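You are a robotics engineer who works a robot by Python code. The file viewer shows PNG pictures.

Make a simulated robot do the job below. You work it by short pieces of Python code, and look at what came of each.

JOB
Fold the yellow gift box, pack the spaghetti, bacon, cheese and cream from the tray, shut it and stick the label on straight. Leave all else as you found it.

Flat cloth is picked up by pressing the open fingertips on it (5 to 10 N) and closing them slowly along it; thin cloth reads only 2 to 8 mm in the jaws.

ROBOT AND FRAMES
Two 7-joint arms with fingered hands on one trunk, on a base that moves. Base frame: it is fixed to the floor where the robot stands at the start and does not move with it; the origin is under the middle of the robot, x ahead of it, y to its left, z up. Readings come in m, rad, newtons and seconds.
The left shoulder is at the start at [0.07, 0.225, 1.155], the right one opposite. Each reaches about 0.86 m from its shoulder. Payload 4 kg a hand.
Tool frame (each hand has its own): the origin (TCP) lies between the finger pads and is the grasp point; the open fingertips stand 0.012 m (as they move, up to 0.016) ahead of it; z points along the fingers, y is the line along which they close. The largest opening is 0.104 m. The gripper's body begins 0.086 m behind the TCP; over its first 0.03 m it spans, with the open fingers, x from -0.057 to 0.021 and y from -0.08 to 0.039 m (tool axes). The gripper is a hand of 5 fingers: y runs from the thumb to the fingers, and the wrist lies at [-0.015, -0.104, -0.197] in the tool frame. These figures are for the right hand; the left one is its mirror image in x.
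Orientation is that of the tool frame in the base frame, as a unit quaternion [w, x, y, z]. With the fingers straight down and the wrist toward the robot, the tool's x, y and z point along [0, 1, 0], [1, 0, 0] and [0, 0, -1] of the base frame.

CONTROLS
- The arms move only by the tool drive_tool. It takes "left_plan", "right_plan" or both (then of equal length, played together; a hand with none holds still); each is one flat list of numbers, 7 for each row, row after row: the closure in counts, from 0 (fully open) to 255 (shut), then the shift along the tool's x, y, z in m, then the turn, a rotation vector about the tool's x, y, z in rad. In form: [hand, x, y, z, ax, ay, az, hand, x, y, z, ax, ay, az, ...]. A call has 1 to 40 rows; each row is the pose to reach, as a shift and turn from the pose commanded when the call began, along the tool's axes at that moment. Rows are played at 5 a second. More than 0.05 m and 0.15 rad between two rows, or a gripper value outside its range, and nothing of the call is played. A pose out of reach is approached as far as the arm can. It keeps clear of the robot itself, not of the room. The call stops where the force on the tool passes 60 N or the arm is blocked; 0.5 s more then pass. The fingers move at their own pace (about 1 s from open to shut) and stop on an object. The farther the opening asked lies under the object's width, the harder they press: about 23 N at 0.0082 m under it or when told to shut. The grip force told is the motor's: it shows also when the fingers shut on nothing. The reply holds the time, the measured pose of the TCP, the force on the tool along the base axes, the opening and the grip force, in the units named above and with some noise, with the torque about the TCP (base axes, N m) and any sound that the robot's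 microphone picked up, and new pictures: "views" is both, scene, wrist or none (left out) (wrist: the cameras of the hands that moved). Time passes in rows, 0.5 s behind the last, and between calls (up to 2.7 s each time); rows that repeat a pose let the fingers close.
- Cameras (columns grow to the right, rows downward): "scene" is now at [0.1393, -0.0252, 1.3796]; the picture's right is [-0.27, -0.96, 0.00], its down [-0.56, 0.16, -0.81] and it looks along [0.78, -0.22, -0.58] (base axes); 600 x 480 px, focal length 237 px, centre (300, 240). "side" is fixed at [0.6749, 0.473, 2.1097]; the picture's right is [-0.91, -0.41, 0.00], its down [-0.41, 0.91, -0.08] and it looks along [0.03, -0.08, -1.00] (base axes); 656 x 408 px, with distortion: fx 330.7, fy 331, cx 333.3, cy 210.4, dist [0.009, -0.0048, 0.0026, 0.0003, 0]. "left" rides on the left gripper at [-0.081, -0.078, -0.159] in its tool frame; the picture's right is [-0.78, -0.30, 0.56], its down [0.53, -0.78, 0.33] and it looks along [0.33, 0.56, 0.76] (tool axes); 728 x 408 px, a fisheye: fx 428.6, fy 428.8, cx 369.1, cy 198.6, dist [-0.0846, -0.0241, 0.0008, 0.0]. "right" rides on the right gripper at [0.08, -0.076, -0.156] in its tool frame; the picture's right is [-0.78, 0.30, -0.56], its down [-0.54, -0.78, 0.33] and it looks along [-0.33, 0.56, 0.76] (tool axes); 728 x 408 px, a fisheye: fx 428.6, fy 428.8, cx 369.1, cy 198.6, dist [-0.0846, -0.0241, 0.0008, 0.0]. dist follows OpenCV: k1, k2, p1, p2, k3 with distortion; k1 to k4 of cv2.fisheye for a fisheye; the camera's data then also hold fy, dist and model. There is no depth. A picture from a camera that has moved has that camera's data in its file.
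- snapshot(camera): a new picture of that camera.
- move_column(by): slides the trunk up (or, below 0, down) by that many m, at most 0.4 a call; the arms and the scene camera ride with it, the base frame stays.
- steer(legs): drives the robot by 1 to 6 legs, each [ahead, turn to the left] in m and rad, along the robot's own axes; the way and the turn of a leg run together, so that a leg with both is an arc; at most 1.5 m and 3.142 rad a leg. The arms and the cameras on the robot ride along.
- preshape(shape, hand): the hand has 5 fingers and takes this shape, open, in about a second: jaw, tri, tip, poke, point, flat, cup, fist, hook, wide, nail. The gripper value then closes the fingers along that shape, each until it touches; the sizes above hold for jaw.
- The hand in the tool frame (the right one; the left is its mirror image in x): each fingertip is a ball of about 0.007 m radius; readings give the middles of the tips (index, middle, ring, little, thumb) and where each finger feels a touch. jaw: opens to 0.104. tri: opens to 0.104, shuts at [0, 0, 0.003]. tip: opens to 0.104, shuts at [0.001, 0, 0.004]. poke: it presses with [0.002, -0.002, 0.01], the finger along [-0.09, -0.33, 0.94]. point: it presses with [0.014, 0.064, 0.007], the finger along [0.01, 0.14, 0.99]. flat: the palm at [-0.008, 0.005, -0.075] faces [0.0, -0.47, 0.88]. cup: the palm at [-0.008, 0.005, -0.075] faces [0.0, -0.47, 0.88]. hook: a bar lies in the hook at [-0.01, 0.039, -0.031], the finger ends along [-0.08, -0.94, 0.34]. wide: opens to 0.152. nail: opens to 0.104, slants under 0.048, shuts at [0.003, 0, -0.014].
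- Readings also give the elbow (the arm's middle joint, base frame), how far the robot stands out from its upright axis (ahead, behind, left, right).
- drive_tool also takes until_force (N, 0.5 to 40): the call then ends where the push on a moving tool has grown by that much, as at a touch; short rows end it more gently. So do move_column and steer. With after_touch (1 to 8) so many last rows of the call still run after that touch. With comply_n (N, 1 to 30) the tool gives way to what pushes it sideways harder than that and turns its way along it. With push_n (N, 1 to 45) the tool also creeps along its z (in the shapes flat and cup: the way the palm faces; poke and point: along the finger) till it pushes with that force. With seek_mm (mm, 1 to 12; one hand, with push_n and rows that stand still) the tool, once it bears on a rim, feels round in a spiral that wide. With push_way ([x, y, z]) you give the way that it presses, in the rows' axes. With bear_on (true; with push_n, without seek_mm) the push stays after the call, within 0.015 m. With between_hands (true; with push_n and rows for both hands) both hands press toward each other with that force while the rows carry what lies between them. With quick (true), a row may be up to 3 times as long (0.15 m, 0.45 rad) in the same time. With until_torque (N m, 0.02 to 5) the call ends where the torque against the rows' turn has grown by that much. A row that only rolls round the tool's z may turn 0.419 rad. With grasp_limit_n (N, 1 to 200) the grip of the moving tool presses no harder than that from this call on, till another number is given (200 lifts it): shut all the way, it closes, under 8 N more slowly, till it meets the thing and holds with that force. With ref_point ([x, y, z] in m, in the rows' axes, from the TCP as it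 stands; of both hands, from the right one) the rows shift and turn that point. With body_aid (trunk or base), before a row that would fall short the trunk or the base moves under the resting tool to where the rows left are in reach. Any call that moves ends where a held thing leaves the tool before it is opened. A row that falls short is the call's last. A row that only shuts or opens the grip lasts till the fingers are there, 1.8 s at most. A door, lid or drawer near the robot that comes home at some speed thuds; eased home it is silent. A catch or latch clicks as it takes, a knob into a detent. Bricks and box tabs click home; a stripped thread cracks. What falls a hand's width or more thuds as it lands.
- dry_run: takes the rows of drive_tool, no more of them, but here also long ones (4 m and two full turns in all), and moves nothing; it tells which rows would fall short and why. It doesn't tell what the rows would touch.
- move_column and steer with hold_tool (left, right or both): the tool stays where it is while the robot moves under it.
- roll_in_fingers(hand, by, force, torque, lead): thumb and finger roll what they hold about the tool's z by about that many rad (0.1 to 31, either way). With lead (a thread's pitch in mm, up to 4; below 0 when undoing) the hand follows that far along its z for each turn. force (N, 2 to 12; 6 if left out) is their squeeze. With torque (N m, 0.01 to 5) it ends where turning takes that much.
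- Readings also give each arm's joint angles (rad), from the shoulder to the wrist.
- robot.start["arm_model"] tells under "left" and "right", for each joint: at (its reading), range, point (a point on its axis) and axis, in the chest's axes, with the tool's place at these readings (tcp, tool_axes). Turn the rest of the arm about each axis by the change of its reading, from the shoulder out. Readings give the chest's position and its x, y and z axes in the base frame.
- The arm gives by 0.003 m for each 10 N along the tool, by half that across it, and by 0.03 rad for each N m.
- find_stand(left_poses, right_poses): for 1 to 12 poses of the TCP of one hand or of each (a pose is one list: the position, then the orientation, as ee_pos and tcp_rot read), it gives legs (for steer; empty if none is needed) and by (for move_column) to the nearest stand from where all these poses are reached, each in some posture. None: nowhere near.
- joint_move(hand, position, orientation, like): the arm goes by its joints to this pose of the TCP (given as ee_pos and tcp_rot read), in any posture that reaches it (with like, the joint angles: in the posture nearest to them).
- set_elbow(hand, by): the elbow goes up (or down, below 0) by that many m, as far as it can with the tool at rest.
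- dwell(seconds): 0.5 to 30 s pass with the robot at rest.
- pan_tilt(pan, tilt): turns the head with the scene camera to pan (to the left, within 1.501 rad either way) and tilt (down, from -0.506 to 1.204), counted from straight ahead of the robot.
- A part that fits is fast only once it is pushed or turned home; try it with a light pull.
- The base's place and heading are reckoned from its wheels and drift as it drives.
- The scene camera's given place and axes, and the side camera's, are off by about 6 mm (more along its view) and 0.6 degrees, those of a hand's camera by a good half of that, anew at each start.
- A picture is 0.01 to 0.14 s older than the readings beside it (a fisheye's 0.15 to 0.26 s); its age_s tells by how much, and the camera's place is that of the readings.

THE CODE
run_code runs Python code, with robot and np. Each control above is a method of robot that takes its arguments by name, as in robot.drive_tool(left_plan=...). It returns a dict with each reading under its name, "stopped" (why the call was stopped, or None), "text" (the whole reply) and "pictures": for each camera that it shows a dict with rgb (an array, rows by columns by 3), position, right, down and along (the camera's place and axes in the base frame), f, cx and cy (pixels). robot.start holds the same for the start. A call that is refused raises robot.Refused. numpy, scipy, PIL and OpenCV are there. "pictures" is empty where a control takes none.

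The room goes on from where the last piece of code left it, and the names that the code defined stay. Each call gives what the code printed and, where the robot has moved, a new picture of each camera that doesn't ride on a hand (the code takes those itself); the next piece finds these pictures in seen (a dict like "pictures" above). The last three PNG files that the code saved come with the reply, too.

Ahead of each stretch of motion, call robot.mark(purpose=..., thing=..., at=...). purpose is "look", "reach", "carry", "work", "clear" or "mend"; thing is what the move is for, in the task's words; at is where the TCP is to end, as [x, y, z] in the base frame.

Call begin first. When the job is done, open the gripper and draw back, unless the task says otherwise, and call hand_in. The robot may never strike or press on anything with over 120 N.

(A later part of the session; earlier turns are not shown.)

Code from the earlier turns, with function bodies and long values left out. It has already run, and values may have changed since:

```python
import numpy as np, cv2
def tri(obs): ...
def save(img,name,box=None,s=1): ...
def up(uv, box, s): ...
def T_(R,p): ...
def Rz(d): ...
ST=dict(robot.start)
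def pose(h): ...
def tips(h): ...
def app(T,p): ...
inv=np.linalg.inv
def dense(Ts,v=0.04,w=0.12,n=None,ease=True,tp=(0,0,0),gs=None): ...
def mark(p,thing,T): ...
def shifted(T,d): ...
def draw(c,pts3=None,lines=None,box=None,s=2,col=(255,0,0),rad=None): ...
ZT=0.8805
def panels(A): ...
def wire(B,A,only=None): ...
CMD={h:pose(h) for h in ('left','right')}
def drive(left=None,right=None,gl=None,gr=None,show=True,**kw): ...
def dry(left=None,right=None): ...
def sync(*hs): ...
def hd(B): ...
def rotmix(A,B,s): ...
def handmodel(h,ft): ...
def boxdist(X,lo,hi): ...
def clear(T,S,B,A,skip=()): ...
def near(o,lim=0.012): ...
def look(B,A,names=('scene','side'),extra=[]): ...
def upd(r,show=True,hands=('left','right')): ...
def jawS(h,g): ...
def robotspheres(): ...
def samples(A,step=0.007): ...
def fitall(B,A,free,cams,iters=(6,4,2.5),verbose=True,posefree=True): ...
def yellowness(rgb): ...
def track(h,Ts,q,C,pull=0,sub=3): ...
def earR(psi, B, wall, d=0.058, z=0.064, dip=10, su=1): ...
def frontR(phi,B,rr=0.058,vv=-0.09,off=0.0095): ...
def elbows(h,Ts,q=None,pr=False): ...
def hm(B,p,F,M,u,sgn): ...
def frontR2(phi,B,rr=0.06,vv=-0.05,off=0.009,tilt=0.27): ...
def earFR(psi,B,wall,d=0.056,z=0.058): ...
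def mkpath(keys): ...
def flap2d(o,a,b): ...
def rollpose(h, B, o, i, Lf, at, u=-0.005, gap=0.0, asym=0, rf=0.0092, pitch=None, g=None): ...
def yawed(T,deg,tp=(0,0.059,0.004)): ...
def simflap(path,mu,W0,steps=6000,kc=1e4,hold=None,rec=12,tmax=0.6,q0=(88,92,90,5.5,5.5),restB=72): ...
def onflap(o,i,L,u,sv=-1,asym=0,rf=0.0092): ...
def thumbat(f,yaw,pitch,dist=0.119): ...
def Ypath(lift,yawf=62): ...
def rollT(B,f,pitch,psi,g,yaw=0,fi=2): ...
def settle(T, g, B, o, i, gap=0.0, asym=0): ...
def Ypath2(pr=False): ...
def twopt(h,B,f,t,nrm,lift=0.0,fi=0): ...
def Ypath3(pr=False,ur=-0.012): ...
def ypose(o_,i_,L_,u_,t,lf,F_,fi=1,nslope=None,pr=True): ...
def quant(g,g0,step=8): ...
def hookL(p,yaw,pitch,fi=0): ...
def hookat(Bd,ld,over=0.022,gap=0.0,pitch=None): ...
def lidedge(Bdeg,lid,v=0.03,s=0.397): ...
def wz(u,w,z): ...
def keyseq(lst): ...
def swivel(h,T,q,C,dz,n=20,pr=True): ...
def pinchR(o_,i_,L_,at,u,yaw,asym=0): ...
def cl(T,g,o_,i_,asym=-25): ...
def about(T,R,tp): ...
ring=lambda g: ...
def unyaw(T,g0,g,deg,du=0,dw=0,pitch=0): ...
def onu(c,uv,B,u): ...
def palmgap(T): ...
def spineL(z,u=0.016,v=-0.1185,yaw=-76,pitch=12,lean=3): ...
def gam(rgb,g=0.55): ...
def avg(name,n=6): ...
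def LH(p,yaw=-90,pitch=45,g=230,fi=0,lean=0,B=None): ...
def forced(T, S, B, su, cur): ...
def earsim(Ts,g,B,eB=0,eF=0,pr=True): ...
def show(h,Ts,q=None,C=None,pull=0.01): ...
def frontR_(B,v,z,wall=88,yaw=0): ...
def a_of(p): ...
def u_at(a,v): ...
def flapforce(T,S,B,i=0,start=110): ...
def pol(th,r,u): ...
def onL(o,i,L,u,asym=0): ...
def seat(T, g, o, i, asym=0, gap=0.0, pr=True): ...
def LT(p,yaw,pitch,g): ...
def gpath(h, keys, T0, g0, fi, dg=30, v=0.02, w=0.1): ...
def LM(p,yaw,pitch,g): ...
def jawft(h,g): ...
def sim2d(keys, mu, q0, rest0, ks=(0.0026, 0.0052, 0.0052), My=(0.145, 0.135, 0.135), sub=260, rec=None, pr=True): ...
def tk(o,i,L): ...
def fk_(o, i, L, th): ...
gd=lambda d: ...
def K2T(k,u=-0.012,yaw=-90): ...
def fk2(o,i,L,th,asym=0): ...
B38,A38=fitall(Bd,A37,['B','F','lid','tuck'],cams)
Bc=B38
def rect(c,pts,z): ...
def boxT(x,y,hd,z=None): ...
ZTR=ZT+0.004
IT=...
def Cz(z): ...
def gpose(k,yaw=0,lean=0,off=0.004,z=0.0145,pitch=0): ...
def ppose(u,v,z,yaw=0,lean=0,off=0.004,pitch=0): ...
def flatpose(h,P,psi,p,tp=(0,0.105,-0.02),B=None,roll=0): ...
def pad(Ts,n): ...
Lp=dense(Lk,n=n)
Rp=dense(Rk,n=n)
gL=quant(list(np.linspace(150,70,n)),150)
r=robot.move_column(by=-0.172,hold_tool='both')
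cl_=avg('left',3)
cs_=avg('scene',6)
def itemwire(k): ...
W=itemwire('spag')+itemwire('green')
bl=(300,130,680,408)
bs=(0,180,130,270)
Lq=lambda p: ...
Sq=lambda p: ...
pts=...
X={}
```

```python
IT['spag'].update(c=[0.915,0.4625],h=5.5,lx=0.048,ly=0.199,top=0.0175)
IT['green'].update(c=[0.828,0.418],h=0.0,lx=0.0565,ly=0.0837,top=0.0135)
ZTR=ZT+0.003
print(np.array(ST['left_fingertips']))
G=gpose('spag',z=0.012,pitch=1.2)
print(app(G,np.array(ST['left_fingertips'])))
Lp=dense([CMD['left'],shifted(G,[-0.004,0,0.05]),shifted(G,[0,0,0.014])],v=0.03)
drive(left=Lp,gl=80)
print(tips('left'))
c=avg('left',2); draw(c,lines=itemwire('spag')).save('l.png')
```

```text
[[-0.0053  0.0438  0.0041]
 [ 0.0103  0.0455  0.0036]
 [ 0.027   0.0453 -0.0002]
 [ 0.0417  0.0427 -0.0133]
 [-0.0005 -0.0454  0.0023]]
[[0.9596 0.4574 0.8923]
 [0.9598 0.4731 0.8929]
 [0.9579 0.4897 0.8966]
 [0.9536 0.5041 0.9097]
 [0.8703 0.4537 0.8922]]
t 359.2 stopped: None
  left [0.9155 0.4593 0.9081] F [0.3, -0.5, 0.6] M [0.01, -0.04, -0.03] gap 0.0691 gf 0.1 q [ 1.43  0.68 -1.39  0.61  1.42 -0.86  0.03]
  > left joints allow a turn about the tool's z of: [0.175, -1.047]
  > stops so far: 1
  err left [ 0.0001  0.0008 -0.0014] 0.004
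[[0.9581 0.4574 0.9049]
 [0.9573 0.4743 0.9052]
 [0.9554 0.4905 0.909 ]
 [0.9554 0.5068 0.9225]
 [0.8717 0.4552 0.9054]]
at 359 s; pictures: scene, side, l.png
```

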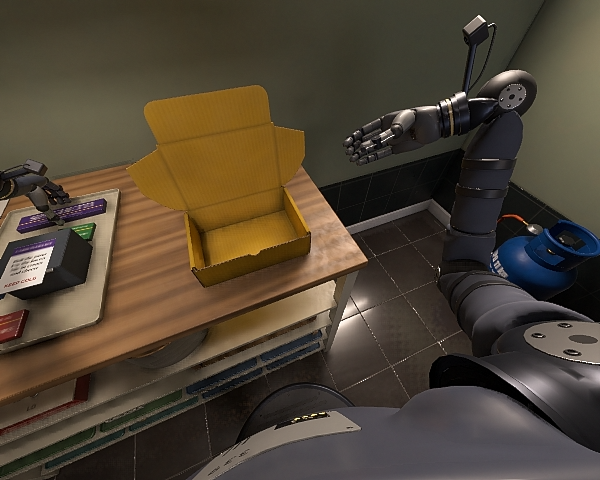

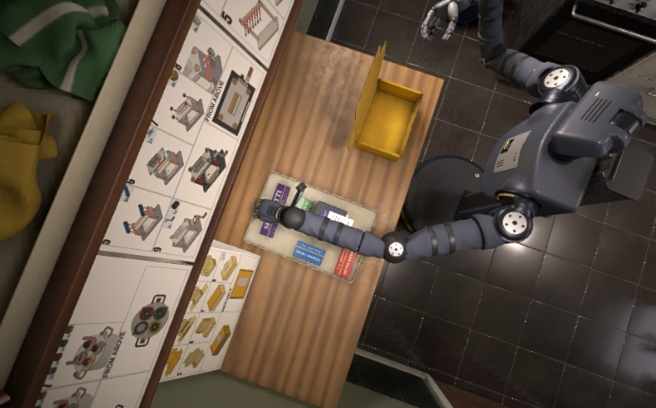

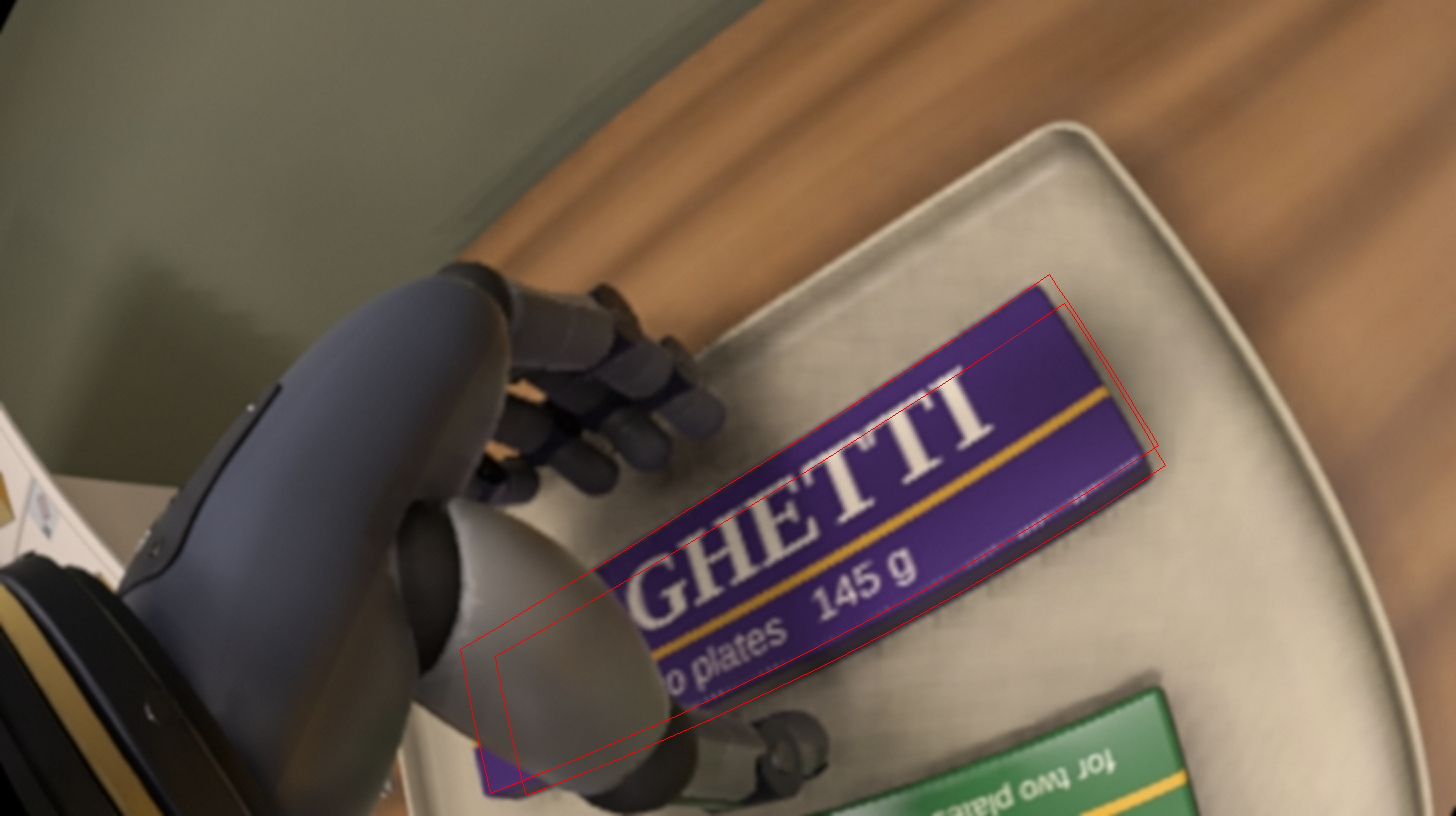

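```python
def descend(h,d,N=3,step=0.004,g=None,lift=0.0):
    T0=CMD[h]; n=int(np.ceil(d/step)); Ts=[shifted(T0,[0,0,-d*(i+1)/n]) for i in range(n)]
    kw={h:Ts,('gl' if h=='left' else 'gr'):g}
    return drive(**kw,until_force=N)
r=descend('left',0.019,2.5)
print(tips('left'))
```

```text
t 360.7 stopped: stopped in row 5 (left hand): the force on the tool changed by as much as was asked; the commanded pose now lies on the row's line, as far along as the tool got
  left [0.9167 0.4581 0.8969] F [0.5, -0.6, 1.9] M [-0.02, 0.06, -0.01] gap 0.0725 gf 0.1 q [ 1.41  0.66 -1.38  0.58  1.42 -0.85  0.  ]
  > left_touch: [-, -, -, -, [-0.0034, -0.0488, 0.0109]]
  > left joints allow a turn about the tool's z of: [0.175, -0.873]
  > stops so far: 1
  > stopped in row 5 (left hand): the force on the tool changed by as much as was asked; the commanded pose now lies on the row's line, as far along as the tool got
[[0.9593 0.4562 0.8936]
 [0.9585 0.4731 0.8939]
 [0.9566 0.4893 0.8977]
 [0.9566 0.5056 0.9111]
 [0.8737 0.4538 0.8934]]
at 361 s; pictures: scene, side
```

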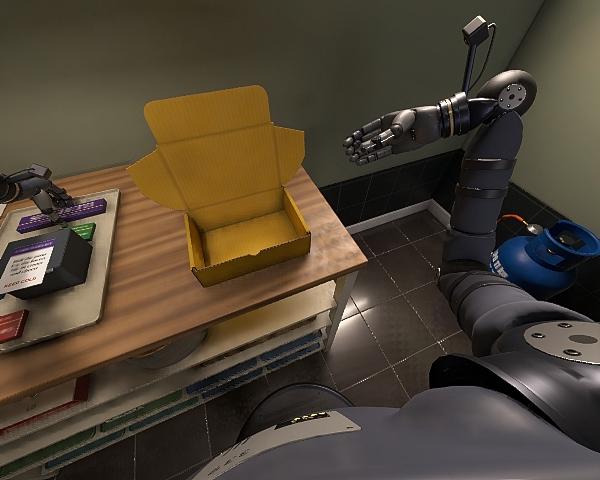

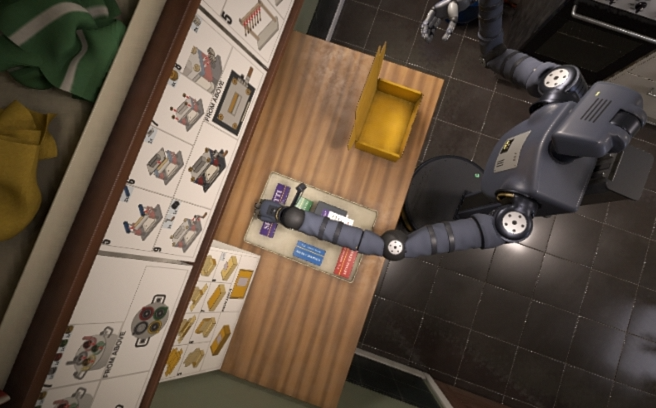

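```python
ZTR=0.885
T=shifted(CMD['left'],[-0.001,0,0.0008])
drive(left=[T,T],gl=[140,255],grasp_limit_n=12)
print(tips('left'))
c=avg('left',2); draw(c,lines=itemwire('spag')).save('l.png')
```

```text
t 362.3 stopped: None
  left [0.9155 0.4578 0.8959] F [-0.2, 1.2, 0.5] M [0.01, 0.01, -0.02] gap 0.045 gf 12.0 q [ 1.41  0.67 -1.38  0.6   1.42 -0.85  0.02]
  > left_touch: [[-0.006, 0.024, 0.0042], [0.0114, 0.0238, 0.003], [0.0261, 0.0237, -0.0004], -, [-0.0013, -0.0275, 0.0046]]
  > left joints allow a turn about the tool's z of: [0.175, -1.047]
  > stops so far: 1
  err left [-0.0002 -0.0003 -0.0018] 0.002
[[0.9444 0.4549 0.8926]
 [0.9429 0.4717 0.8924]
 [0.9415 0.4885 0.8958]
 [0.9379 0.5018 0.9081]
 [0.8841 0.4542 0.8934]]
at 362 s; pictures: scene, side, l.png
```

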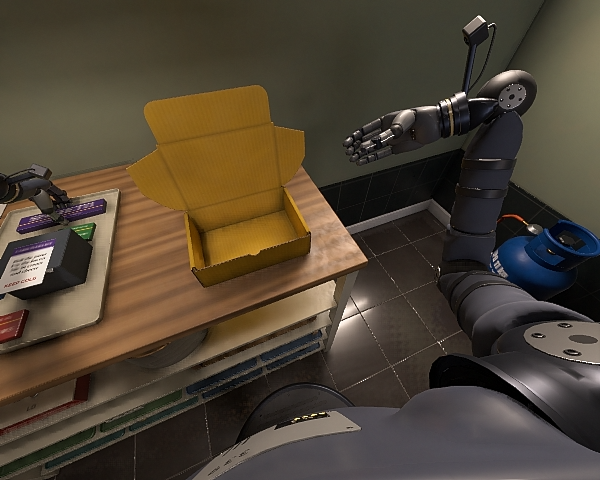

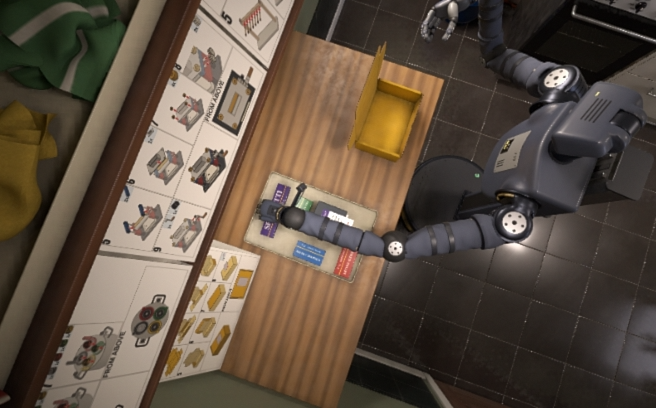

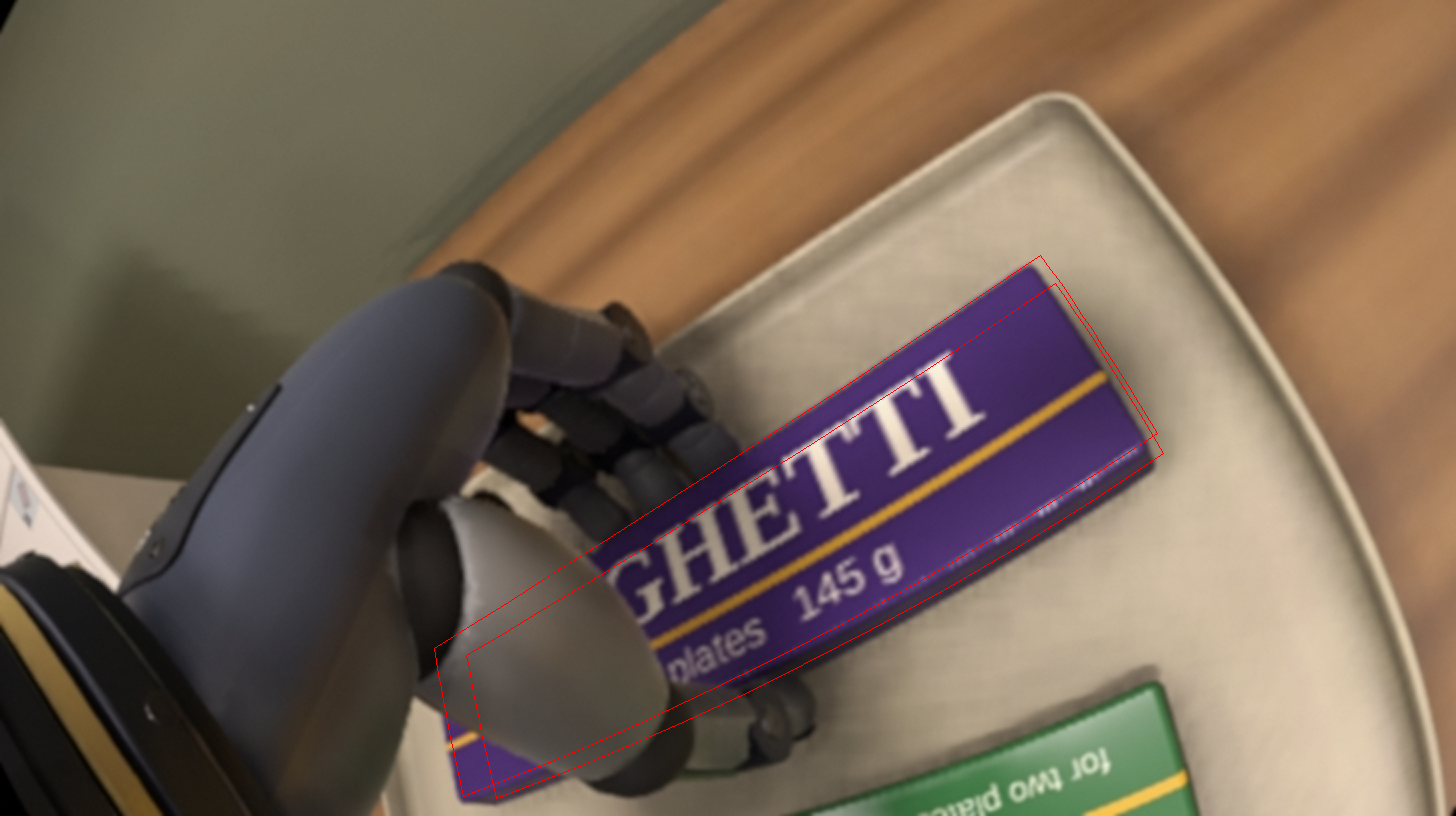

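```python
cs_=avg('scene',4)
Bn,An=fitall(Bc,A38,['B','F','lid','tuck','dL','dR'],[cs_])
Bn2,An2=fitall(Bc,A38,['B','F','lid','tuck','dL','dR'],[cs_,avg('side',4)])
print(Bc[:3,3],hd(Bc))
def itempts(k,th):
    it=IT[k]; a,b=it['lx']/2,it['ly']/2; o=[]
    for z in (0,th):
        for s in np.linspace(-1,1,9): o+=[[a,b*s,z,0],[-a,b*s,z,0],[a*s,b,z,0],[a*s,-b,z,0]]
    return np.array(o)
DISP=T_(Rz(3.3),[0.722,0.424,ZT])
def dispdist(T,S):
    X=app(inv(DISP)@T,S[:,:3]); return (np.minimum(boxdist(X,[-0.055,-0.06,0],[0.055,0.06,0.079]),boxdist(X,[-0.09,-0.04,0.074],[0,0.04,0.081]))-S[:,3]).min()
def carrycheck(Ts,HI,S,g=None,lim=0.02,A=None):
    Hm=handmodel('left',ST['left_fingertips']); A=A38 if A is None else A
    for i,T in enumerate(Ts):
        print(i,T[:3,3].round(3),'item:',near(clear(T@HI,S,Bc,A),lim),'disp %.0f'%(dispdist(T@HI,S)*1000),'| hand:',near(clear(T,Hm,Bc,A),lim),'disp %.0f'%(dispdist(T,Hm)*1000))
Ti=T_(Rz(5.5),[0.9135,0.4635,ZTR]); HI=inv(pose('left'))@Ti; S=itempts('spag',0.015)
Pl=Bc@T_(np.eye(3),[-0.024,0,0.003])@inv(HI)
T0=CMD['left']
Lk=[T0,shifted(T0,[-0.003,0,0.03]),shifted(T0,[-0.04,-0.005,0.092]),T_(rotmix(T0,Pl,0.4),[0.75,0.40,1.012]),T_(rotmix(T0,Pl,0.7),[0.655,0.24,1.015]),shifted(Pl,[0,0.04,0.118]),shifted(Pl,[0,0,0.095])]
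Lp=dense(Lk,v=0.04); carrycheck(Lp+[shifted(Pl,[0,0,z]) for z in (0.06,0.03,0)],HI,S); dry(left=Lp+[Pl])
```

```text
fit [ 0.6771 -0.0086  4.5223] {'B': (90.5, 1.1), 'F': (78.7, 1.1), 'lid': (-6.1, 1.4), 'tuck': (6.1, 1.3), 'dL': (2.0, 1.6), 'dR': (1.5, 1.6)} n [179] med 0.4
fit [ 0.6747 -0.0098  5.117 ] {'B': (86.3, 0.9), 'F': (83.4, 0.7), 'lid': (-2.0, 1.2), 'tuck': (8.5, 0.5), 'dL': (4.6, 0.9), 'dR': (8.7, 0.9)} n [170, 267] med 0.52
[ 0.6729 -0.0118  0.8805] 6.099318687593607
0 [0.915 0.458 0.915] item:  disp 113 | hand:  disp 82
1 [0.907 0.458 0.947] item:  disp 105 | hand:  disp 89
2 [0.886 0.455 0.982] item:  disp 84 | hand:  disp 74
3 [0.859 0.449 0.996] item:  disp 62 | hand:  disp 55
4 [0.822 0.437 1.004] item:  disp 38 | hand:  disp 37
5 [0.784 0.42  1.009] item:  disp 39 | hand:  disp 40
6 [0.751 0.401 1.012] item:  disp 40 | hand:  disp 41
7 [0.726 0.378 1.013] item:  disp 41 | hand:  disp 43
8 [0.7   0.347 1.014] item:  disp 41 | hand:  disp 44
9 [0.678 0.312 1.014] item:  disp 42 | hand:  disp 51
10 [0.662 0.275 1.015] item:  disp 42 | hand:  disp 72
11 [0.655 0.239 1.015] item:  disp 47 | hand:  disp 96
12 [0.654 0.203 1.015] item:  disp 68 | hand:  disp 126
13 [0.653 0.164 1.015] item:  disp 100 | hand:  disp 160
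14 [0.652 0.125 1.014] item:  disp 136 | hand:  disp 196
15 [0.651 0.086 1.014] item:  disp 174 | hand:  disp 233
16 [0.651 0.048 1.013] item:  disp 210 | hand:  disp 270
17 [0.651 0.013 1.011] item:  disp 245 | hand:  disp 304
18 [ 0.651 -0.01   0.997] item:  disp 266 | hand:  disp 324
19 [ 0.651 -0.02   0.989] item:  disp 275 | hand:  disp 332
20 [ 0.651 -0.02   0.954] item: iR:17(27) iL:17(14) disp 274 | hand: F:20(37) disp 329
21 [ 0.651 -0.02   0.924] item: iR:17(27) iL:17(10) disp 274 | hand: F:14(40) disp 327
22 [ 0.651 -0.02   0.894] item: floor:-1(0) table:3(0) iR:17(27) iL:17(14) disp 274 | hand: floor:-0(9) table:3(9) F:9(43) disp 323
dry: every row is in reach
left fingertips at the last pose, as now bent (base frame): [[0.679, -0.023, 0.891], [0.678, -0.006, 0.891], [0.676, 0.011, 0.894], [0.671, 0.024, 0.907], [0.618, -0.024, 0.891]]
at 362 s; pictures: scene, side
```

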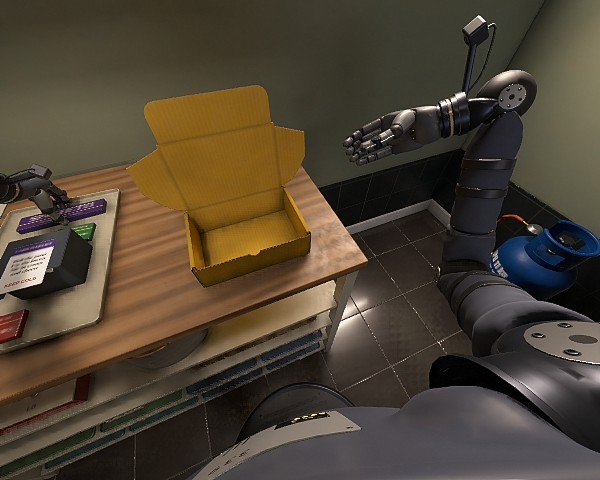

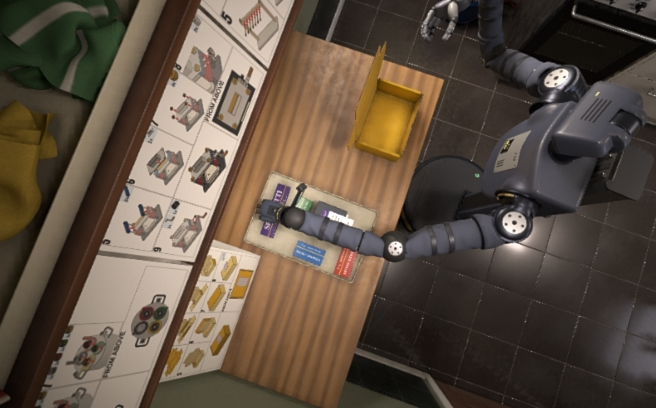

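```python
Bc=boxT(0.6745,-0.0098,5.3); A38={**A38,'dL':3,'dR':4,'F':85}
Pl=Bc@T_(np.eye(3),[-0.024,0,0.003])@inv(HI)
Lk=[T0,shifted(T0,[-0.003,0,0.03]),shifted(T0,[-0.04,-0.005,0.092]),T_(rotmix(T0,Pl,0.4),[0.75,0.40,1.01]),T_(rotmix(T0,Pl,0.7),[0.655,0.24,1.01]),shifted(Pl,[0,0.04,0.112]),shifted(Pl,[0,0,0.092])]
Lp=dense(Lk,v=0.04)
mark('carry','spaghetti',Pl)
drive(left=Lp,gl=255)
c=avg('left',3); cs_=avg('scene',3)
def iw(k,Ti,th):
    it=IT[k]; a,b=it['lx']/2,it['ly']/2; top=np.array([[a,b,th],[a,-b,th],[-a,-b,th],[-a,b,th],[a,b,th]]); bot=top*[1,1,0]
    return [app(Ti,top),app(Ti,bot)]
W=iw('spag',pose('left')@HI,0.0145)
draw(c,lines=W+wire(Bc,A38)).save('l.png'); look(Bc,A38,extra=W)
```

```text
t 366.9 stopped: None
  left [ 0.6532 -0.0162  0.9879] F [-0.3, -0.5, -1.1] M [-0.05, 0.0, -0.01] gap 0.0432 gf 11.7 q [ 1.61  0.28 -1.51  1.95  0.96 -1.74  1.7 ]
  > left_touch: [[-0.0045, 0.0232, 0.0037], [0.0113, 0.0234, 0.0043], [0.0279, 0.0224, 0.0], -, [0.0011, -0.027, 0.0029]]
  > left joints allow a turn about the tool's z of: [4.189, -1.92]
  > stops so far: 1
  err left [0.0006 0.0015 0.0015] 0.003
at 367 s; pictures: scene, side, l.png, a.png
```

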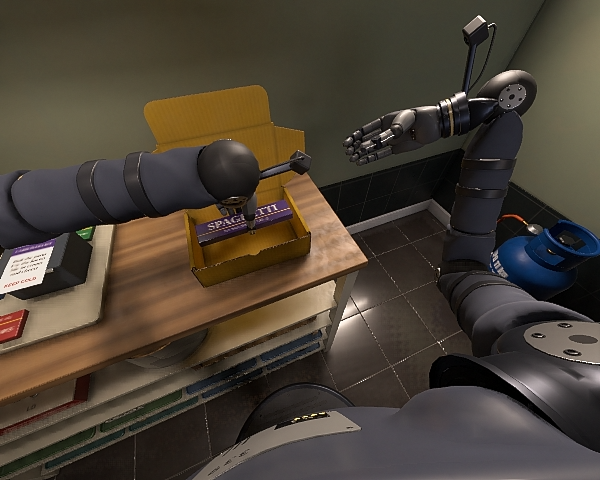

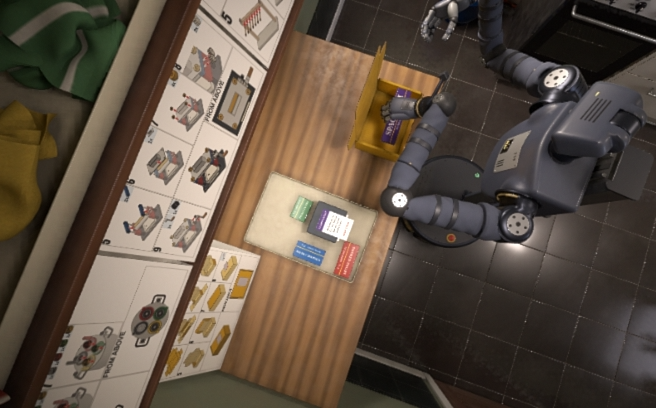

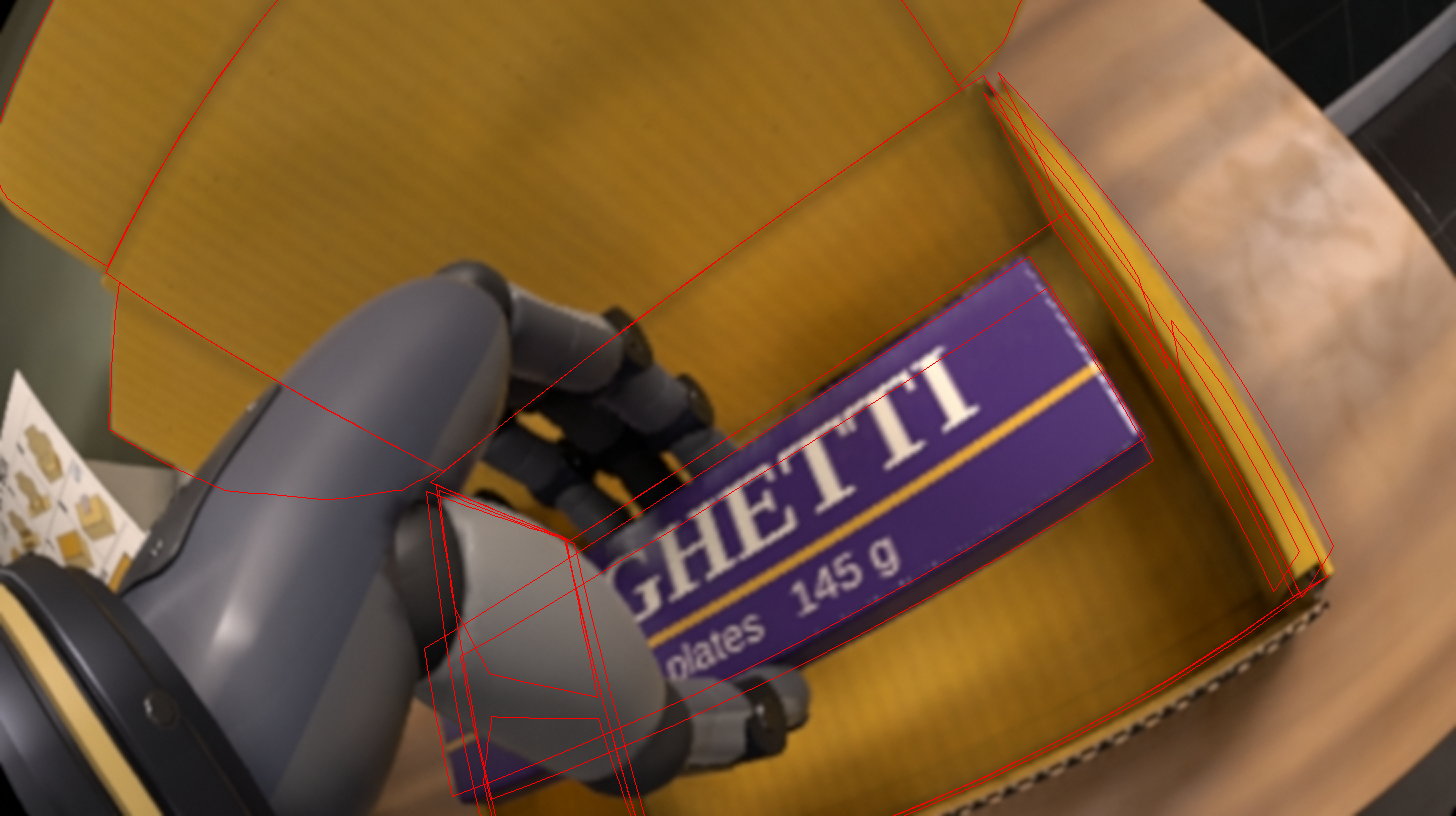

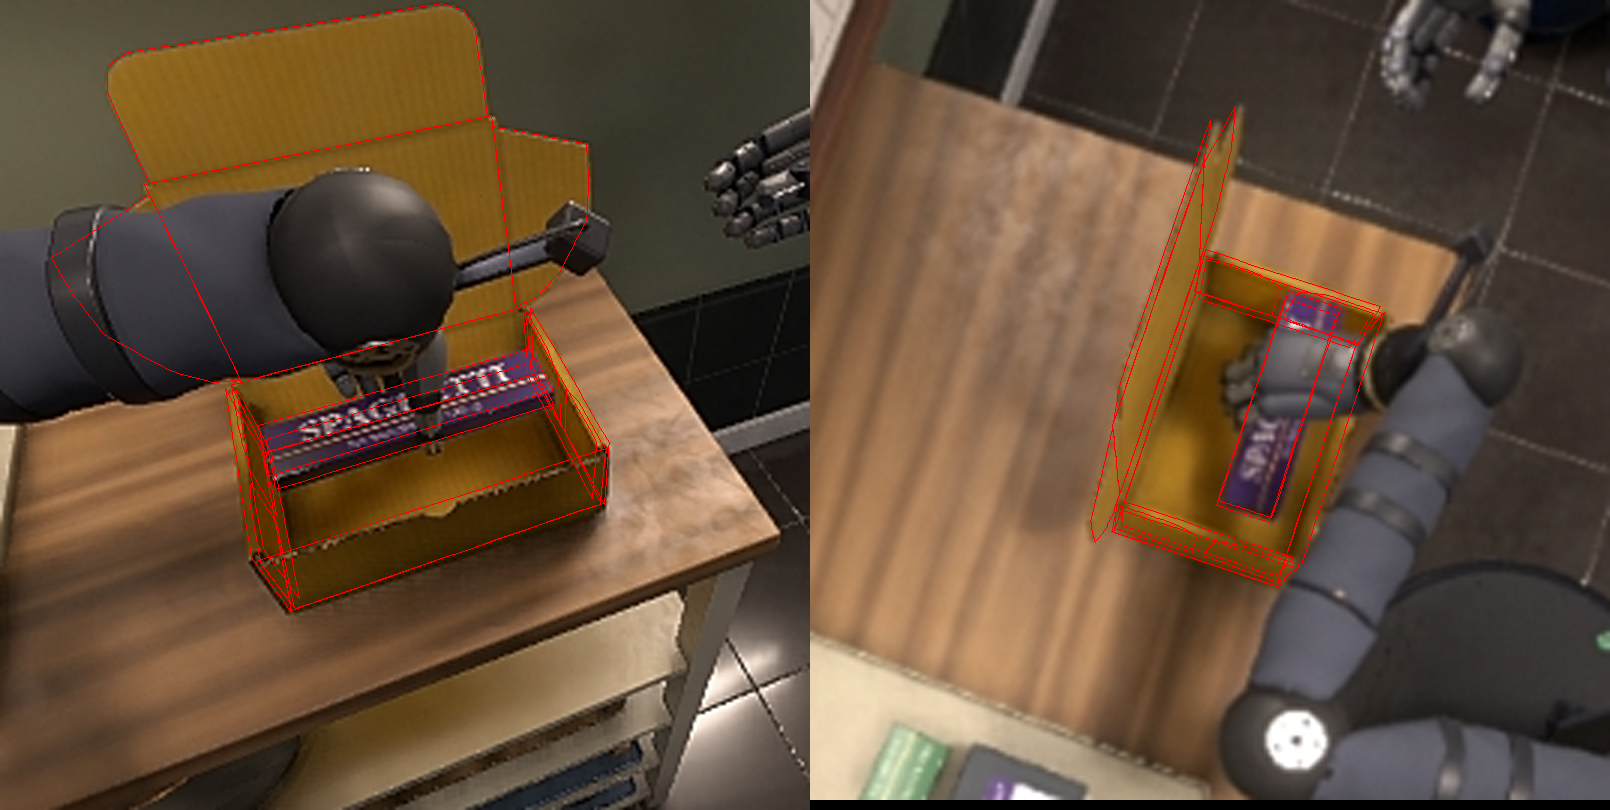

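```python
Pl=shifted(Pl,[-0.001,-0.001,0])
drive(left=dense([CMD['left'],shifted(Pl,[0,0,0.009])],v=0.03),gl=255)
r=descend('left',0.014,3)
print((inv(Bc)@pose('left')@HI)[:3,3])
```

```text
t 368.4 stopped: None
  left [ 0.6498 -0.0168  0.905 ] F [-1.1, 0.1, -0.9] M [-0.02, -0.02, 0.0] gap 0.0425 gf 11.7 q [ 1.48  0.27 -1.65  1.95  0.8  -1.65  1.77]
  > left_touch: [[-0.0069, 0.023, 0.0038], [0.0111, 0.0241, 0.004], [0.0268, 0.0245, -0.0002], -, [0.0007, -0.0264, 0.0036]]
  > left joints allow a turn about the tool's z of: [4.189, -1.571]
  > stops so far: 1
  err left [-0.0018  0.0019  0.0016] 0.003
t 369.7 stopped: stopped in row 4 (left hand): the force on the tool changed by as much as was asked; the commanded pose now lies on the row's line, as far along as the tool got
  left [ 0.6494 -0.0189  0.8969] F [-0.1, -0.6, -2.3] M [0.0, 0.02, 0.03] gap 0.0429 gf 12.2 q [ 1.46  0.27 -1.66  1.94  0.78 -1.64  1.78]
  > left_touch: [[-0.0072, 0.0235, 0.0041], [0.0115, 0.0241, 0.0036], [0.0272, 0.0235, 0.0001], -, [0.0009, -0.0276, 0.0032]]
  > left joints allow a turn about the tool's z of: [4.189, -1.396]
  > stops so far: 1
  > stopped in row 4 (left hand): the force on the tool changed by as much as was asked; the commanded pose now lies on the row's line, as far along as the tool got
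[-0.0273 -0.0009  0.0055]
at 370 s; pictures: scene, side
```

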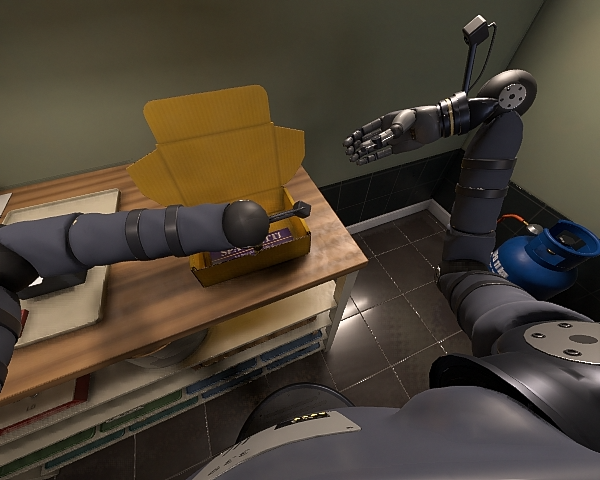

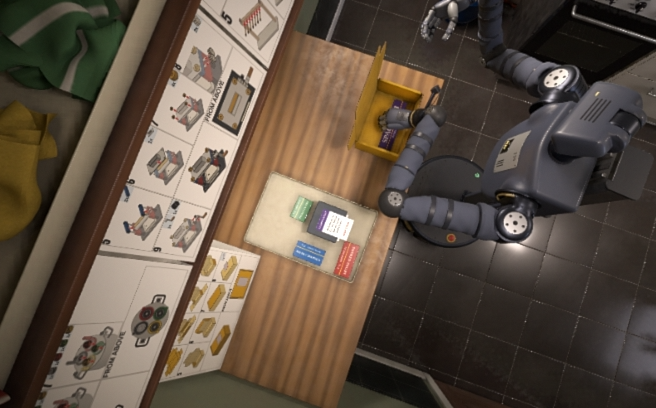

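```python
IT['red']['c']=[0.604,0.518]
Gb=gpose('red',z=0.0115,pitch=1.0,off=0.0)
T0=CMD['left']; T1=shifted(T0,[0.001,0,-0.001]); T2=shifted(T0,[0.004,0.004,0.088])
Lk=[T2,shifted(T0,[-0.002,0.06,0.112]),T_(rotmix(T0,Gb,0.7),[0.60,0.40,1.02]),shifted(Gb,[-0.003,-0.012,0.105]),shifted(Gb,[0,0,0.07])]
Lp2=dense([shifted(T1,[0.002,0,0.0]),shifted(T1,[0.003,0,0.045])]+Lk,v=0.042)
gs=quant(list(np.interp(np.arange(len(Lp2)),[0,3,12],[105,105,65])),105)
for T,g in zip(Lp2+[Gb],gs+[65]): print(T[:3,3].round(3),g,near(clear(T,jawS('left',g),Bc,A38),0.02),'disp %.0f'%(dispdist(T,jawS('left',g))*1000))
dry(left=Lp2+[Gb])
```

```text
[ 0.653 -0.019  0.914] 105 F:13(41) floor:18(36) disp 324
[ 0.653 -0.019  0.949] 105 F:17(37) disp 327
[ 0.653 -0.014  0.987] 105  disp 325
[0.65  0.022 1.006] 105  disp 292
[0.645 0.063 1.01 ] 105  disp 254
[0.639 0.102 1.013] 96  disp 217
[0.632 0.141 1.015] 96  disp 180
[0.625 0.181 1.016] 87  disp 145
[0.618 0.222 1.018] 87  disp 113
[0.612 0.262 1.019] 78  disp 84
[0.606 0.303 1.019] 78  disp 62
[0.602 0.343 1.02 ] 65  disp 51
[0.6   0.384 1.02 ] 65  disp 47
[0.6   0.426 1.019] 65  disp 46
[0.6   0.471 1.013] 65  disp 42
[0.601 0.504 1.003] 65  disp 41
[0.603 0.515 0.981] 65  disp 34
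[0.604 0.518 0.966] 65  disp 32
[0.604 0.518 0.896] 65 table:5(9) disp 26
dry: every row is in reach
left fingertips at the last pose, as now bent (base frame): [[0.635, 0.514, 0.89], [0.633, 0.532, 0.89], [0.633, 0.548, 0.894], [0.626, 0.562, 0.906], [0.575, 0.516, 0.89]]
at 370 s; pictures: scene, side
```

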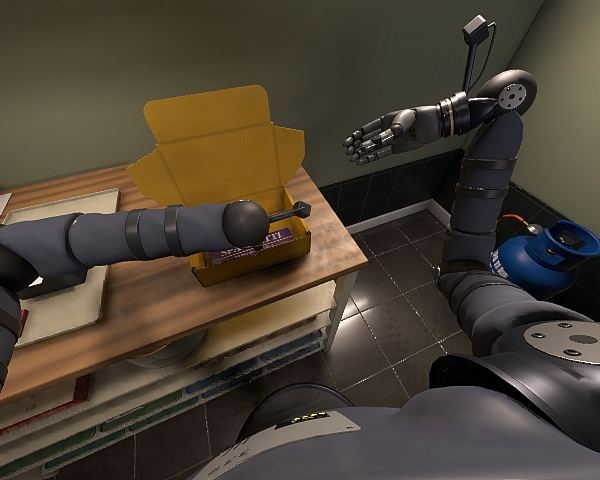

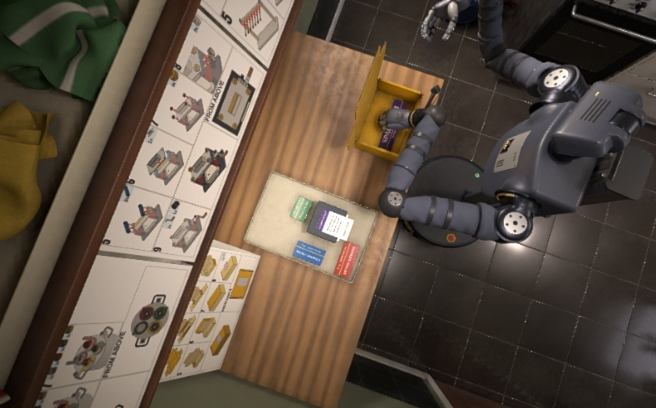

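```python
mark('clear','spaghetti',T1)
drive(left=[T1,T1],gl=[105,105])
mark('reach','bacon',Gb)
drive(left=Lp2,gl=gs)
cl_=avg('left',3); cs_=avg('scene',4)
W=itemwire('red')+itemwire('blue')
draw(cl_,lines=W).save('l.png'); look(Bc,A38)
```

```text
t 370.6 stopped: None
  left [ 0.6512 -0.019   0.8956] F [1.1, -0.4, 2.6] M [-0.03, 0.08, -0.01] gap 0.0529 gf 0.1 q [ 1.46  0.27 -1.66  1.94  0.77 -1.64  1.77]
  > left_touch: [-, -, -, -, [-0.0032, -0.04, 0.0119]]
  > left joints allow a turn about the tool's z of: [4.189, -1.396]
  > stops so far: 1
  err left [ 0.0008 -0.0001 -0.0003] 0.003
t 374.7 stopped: None
  left [0.6071 0.52   0.9629] F [0.0, -0.2, -0.3] M [0.02, 0.0, 0.04] gap 0.0774 gf 0.1 q [ 1.49  1.76 -1.48  1.92  1.4  -0.94  0.32]
  > left joints allow a turn about the tool's z of: [3.142, -2.793]
  > stops so far: 1
  err left [ 0.0031  0.002  -0.0036] 0.009
at 375 s; pictures: scene, side, l.png, a.png
```

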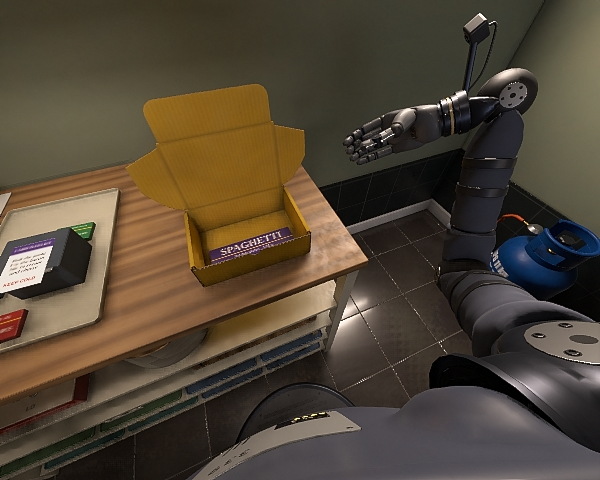

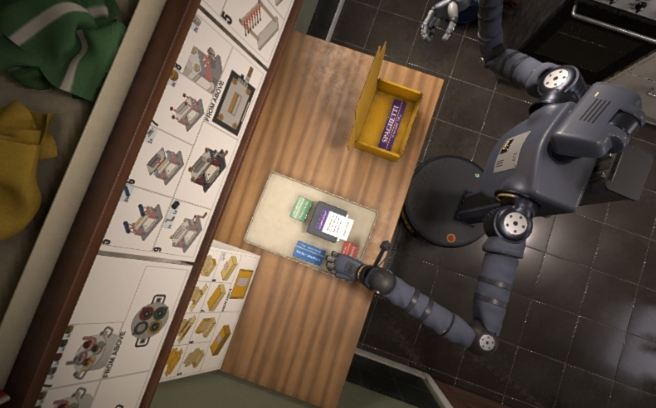

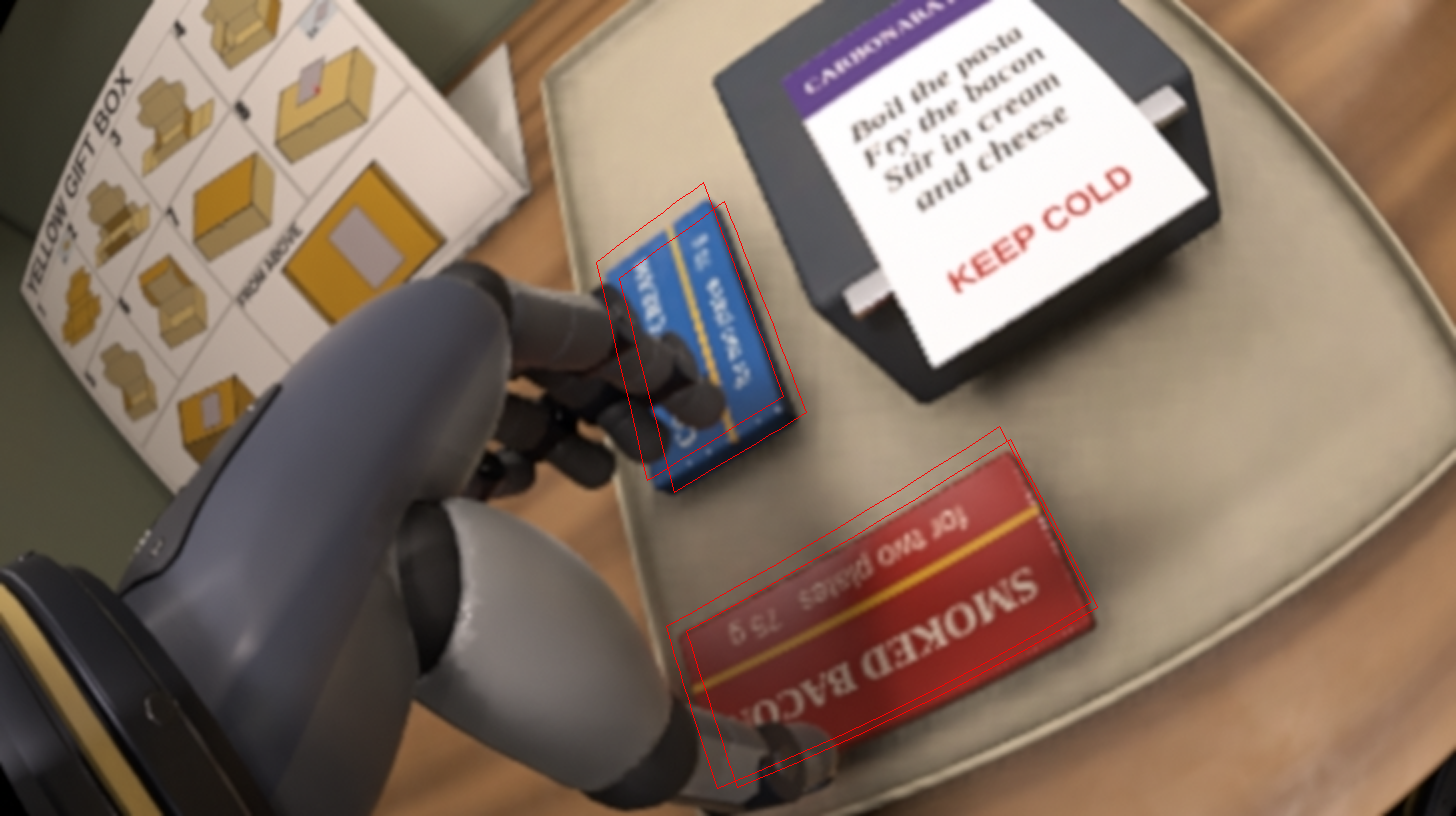

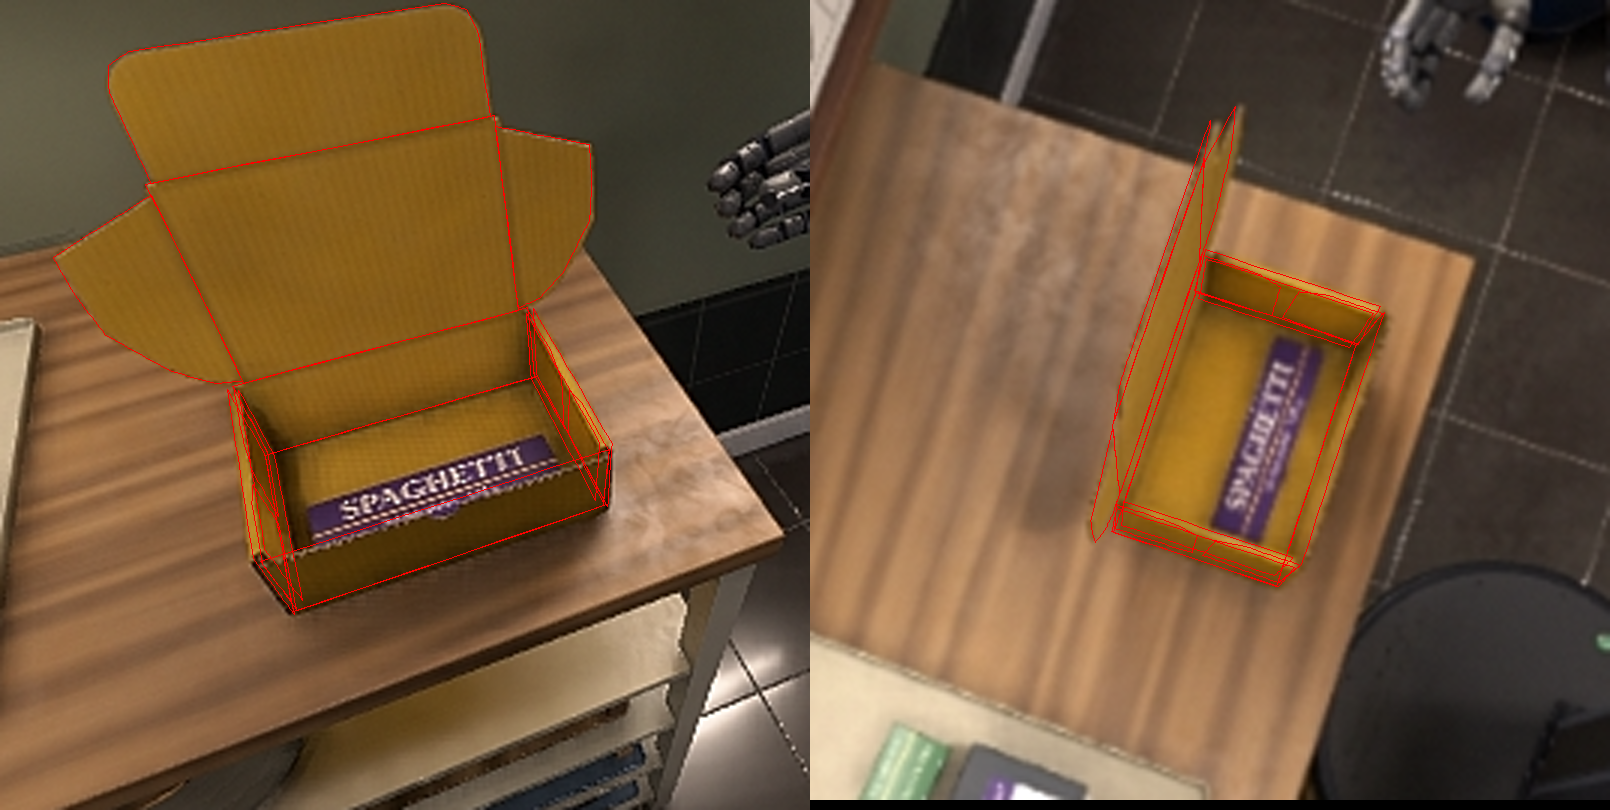

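```python
CLB=avg('left',6); CSB=avg('scene',6)
save(CLB['rgb'],'l.png',(280,0,640,408),3.5)
save(CSB['rgb'],'s.png',(0,215,110,365),8)
save(gam(CLB['rgb'],0.8),'z.png',(0,0,280,260),5)
```

```text
at 375 s; pictures: l.png, s.png, z.png
```

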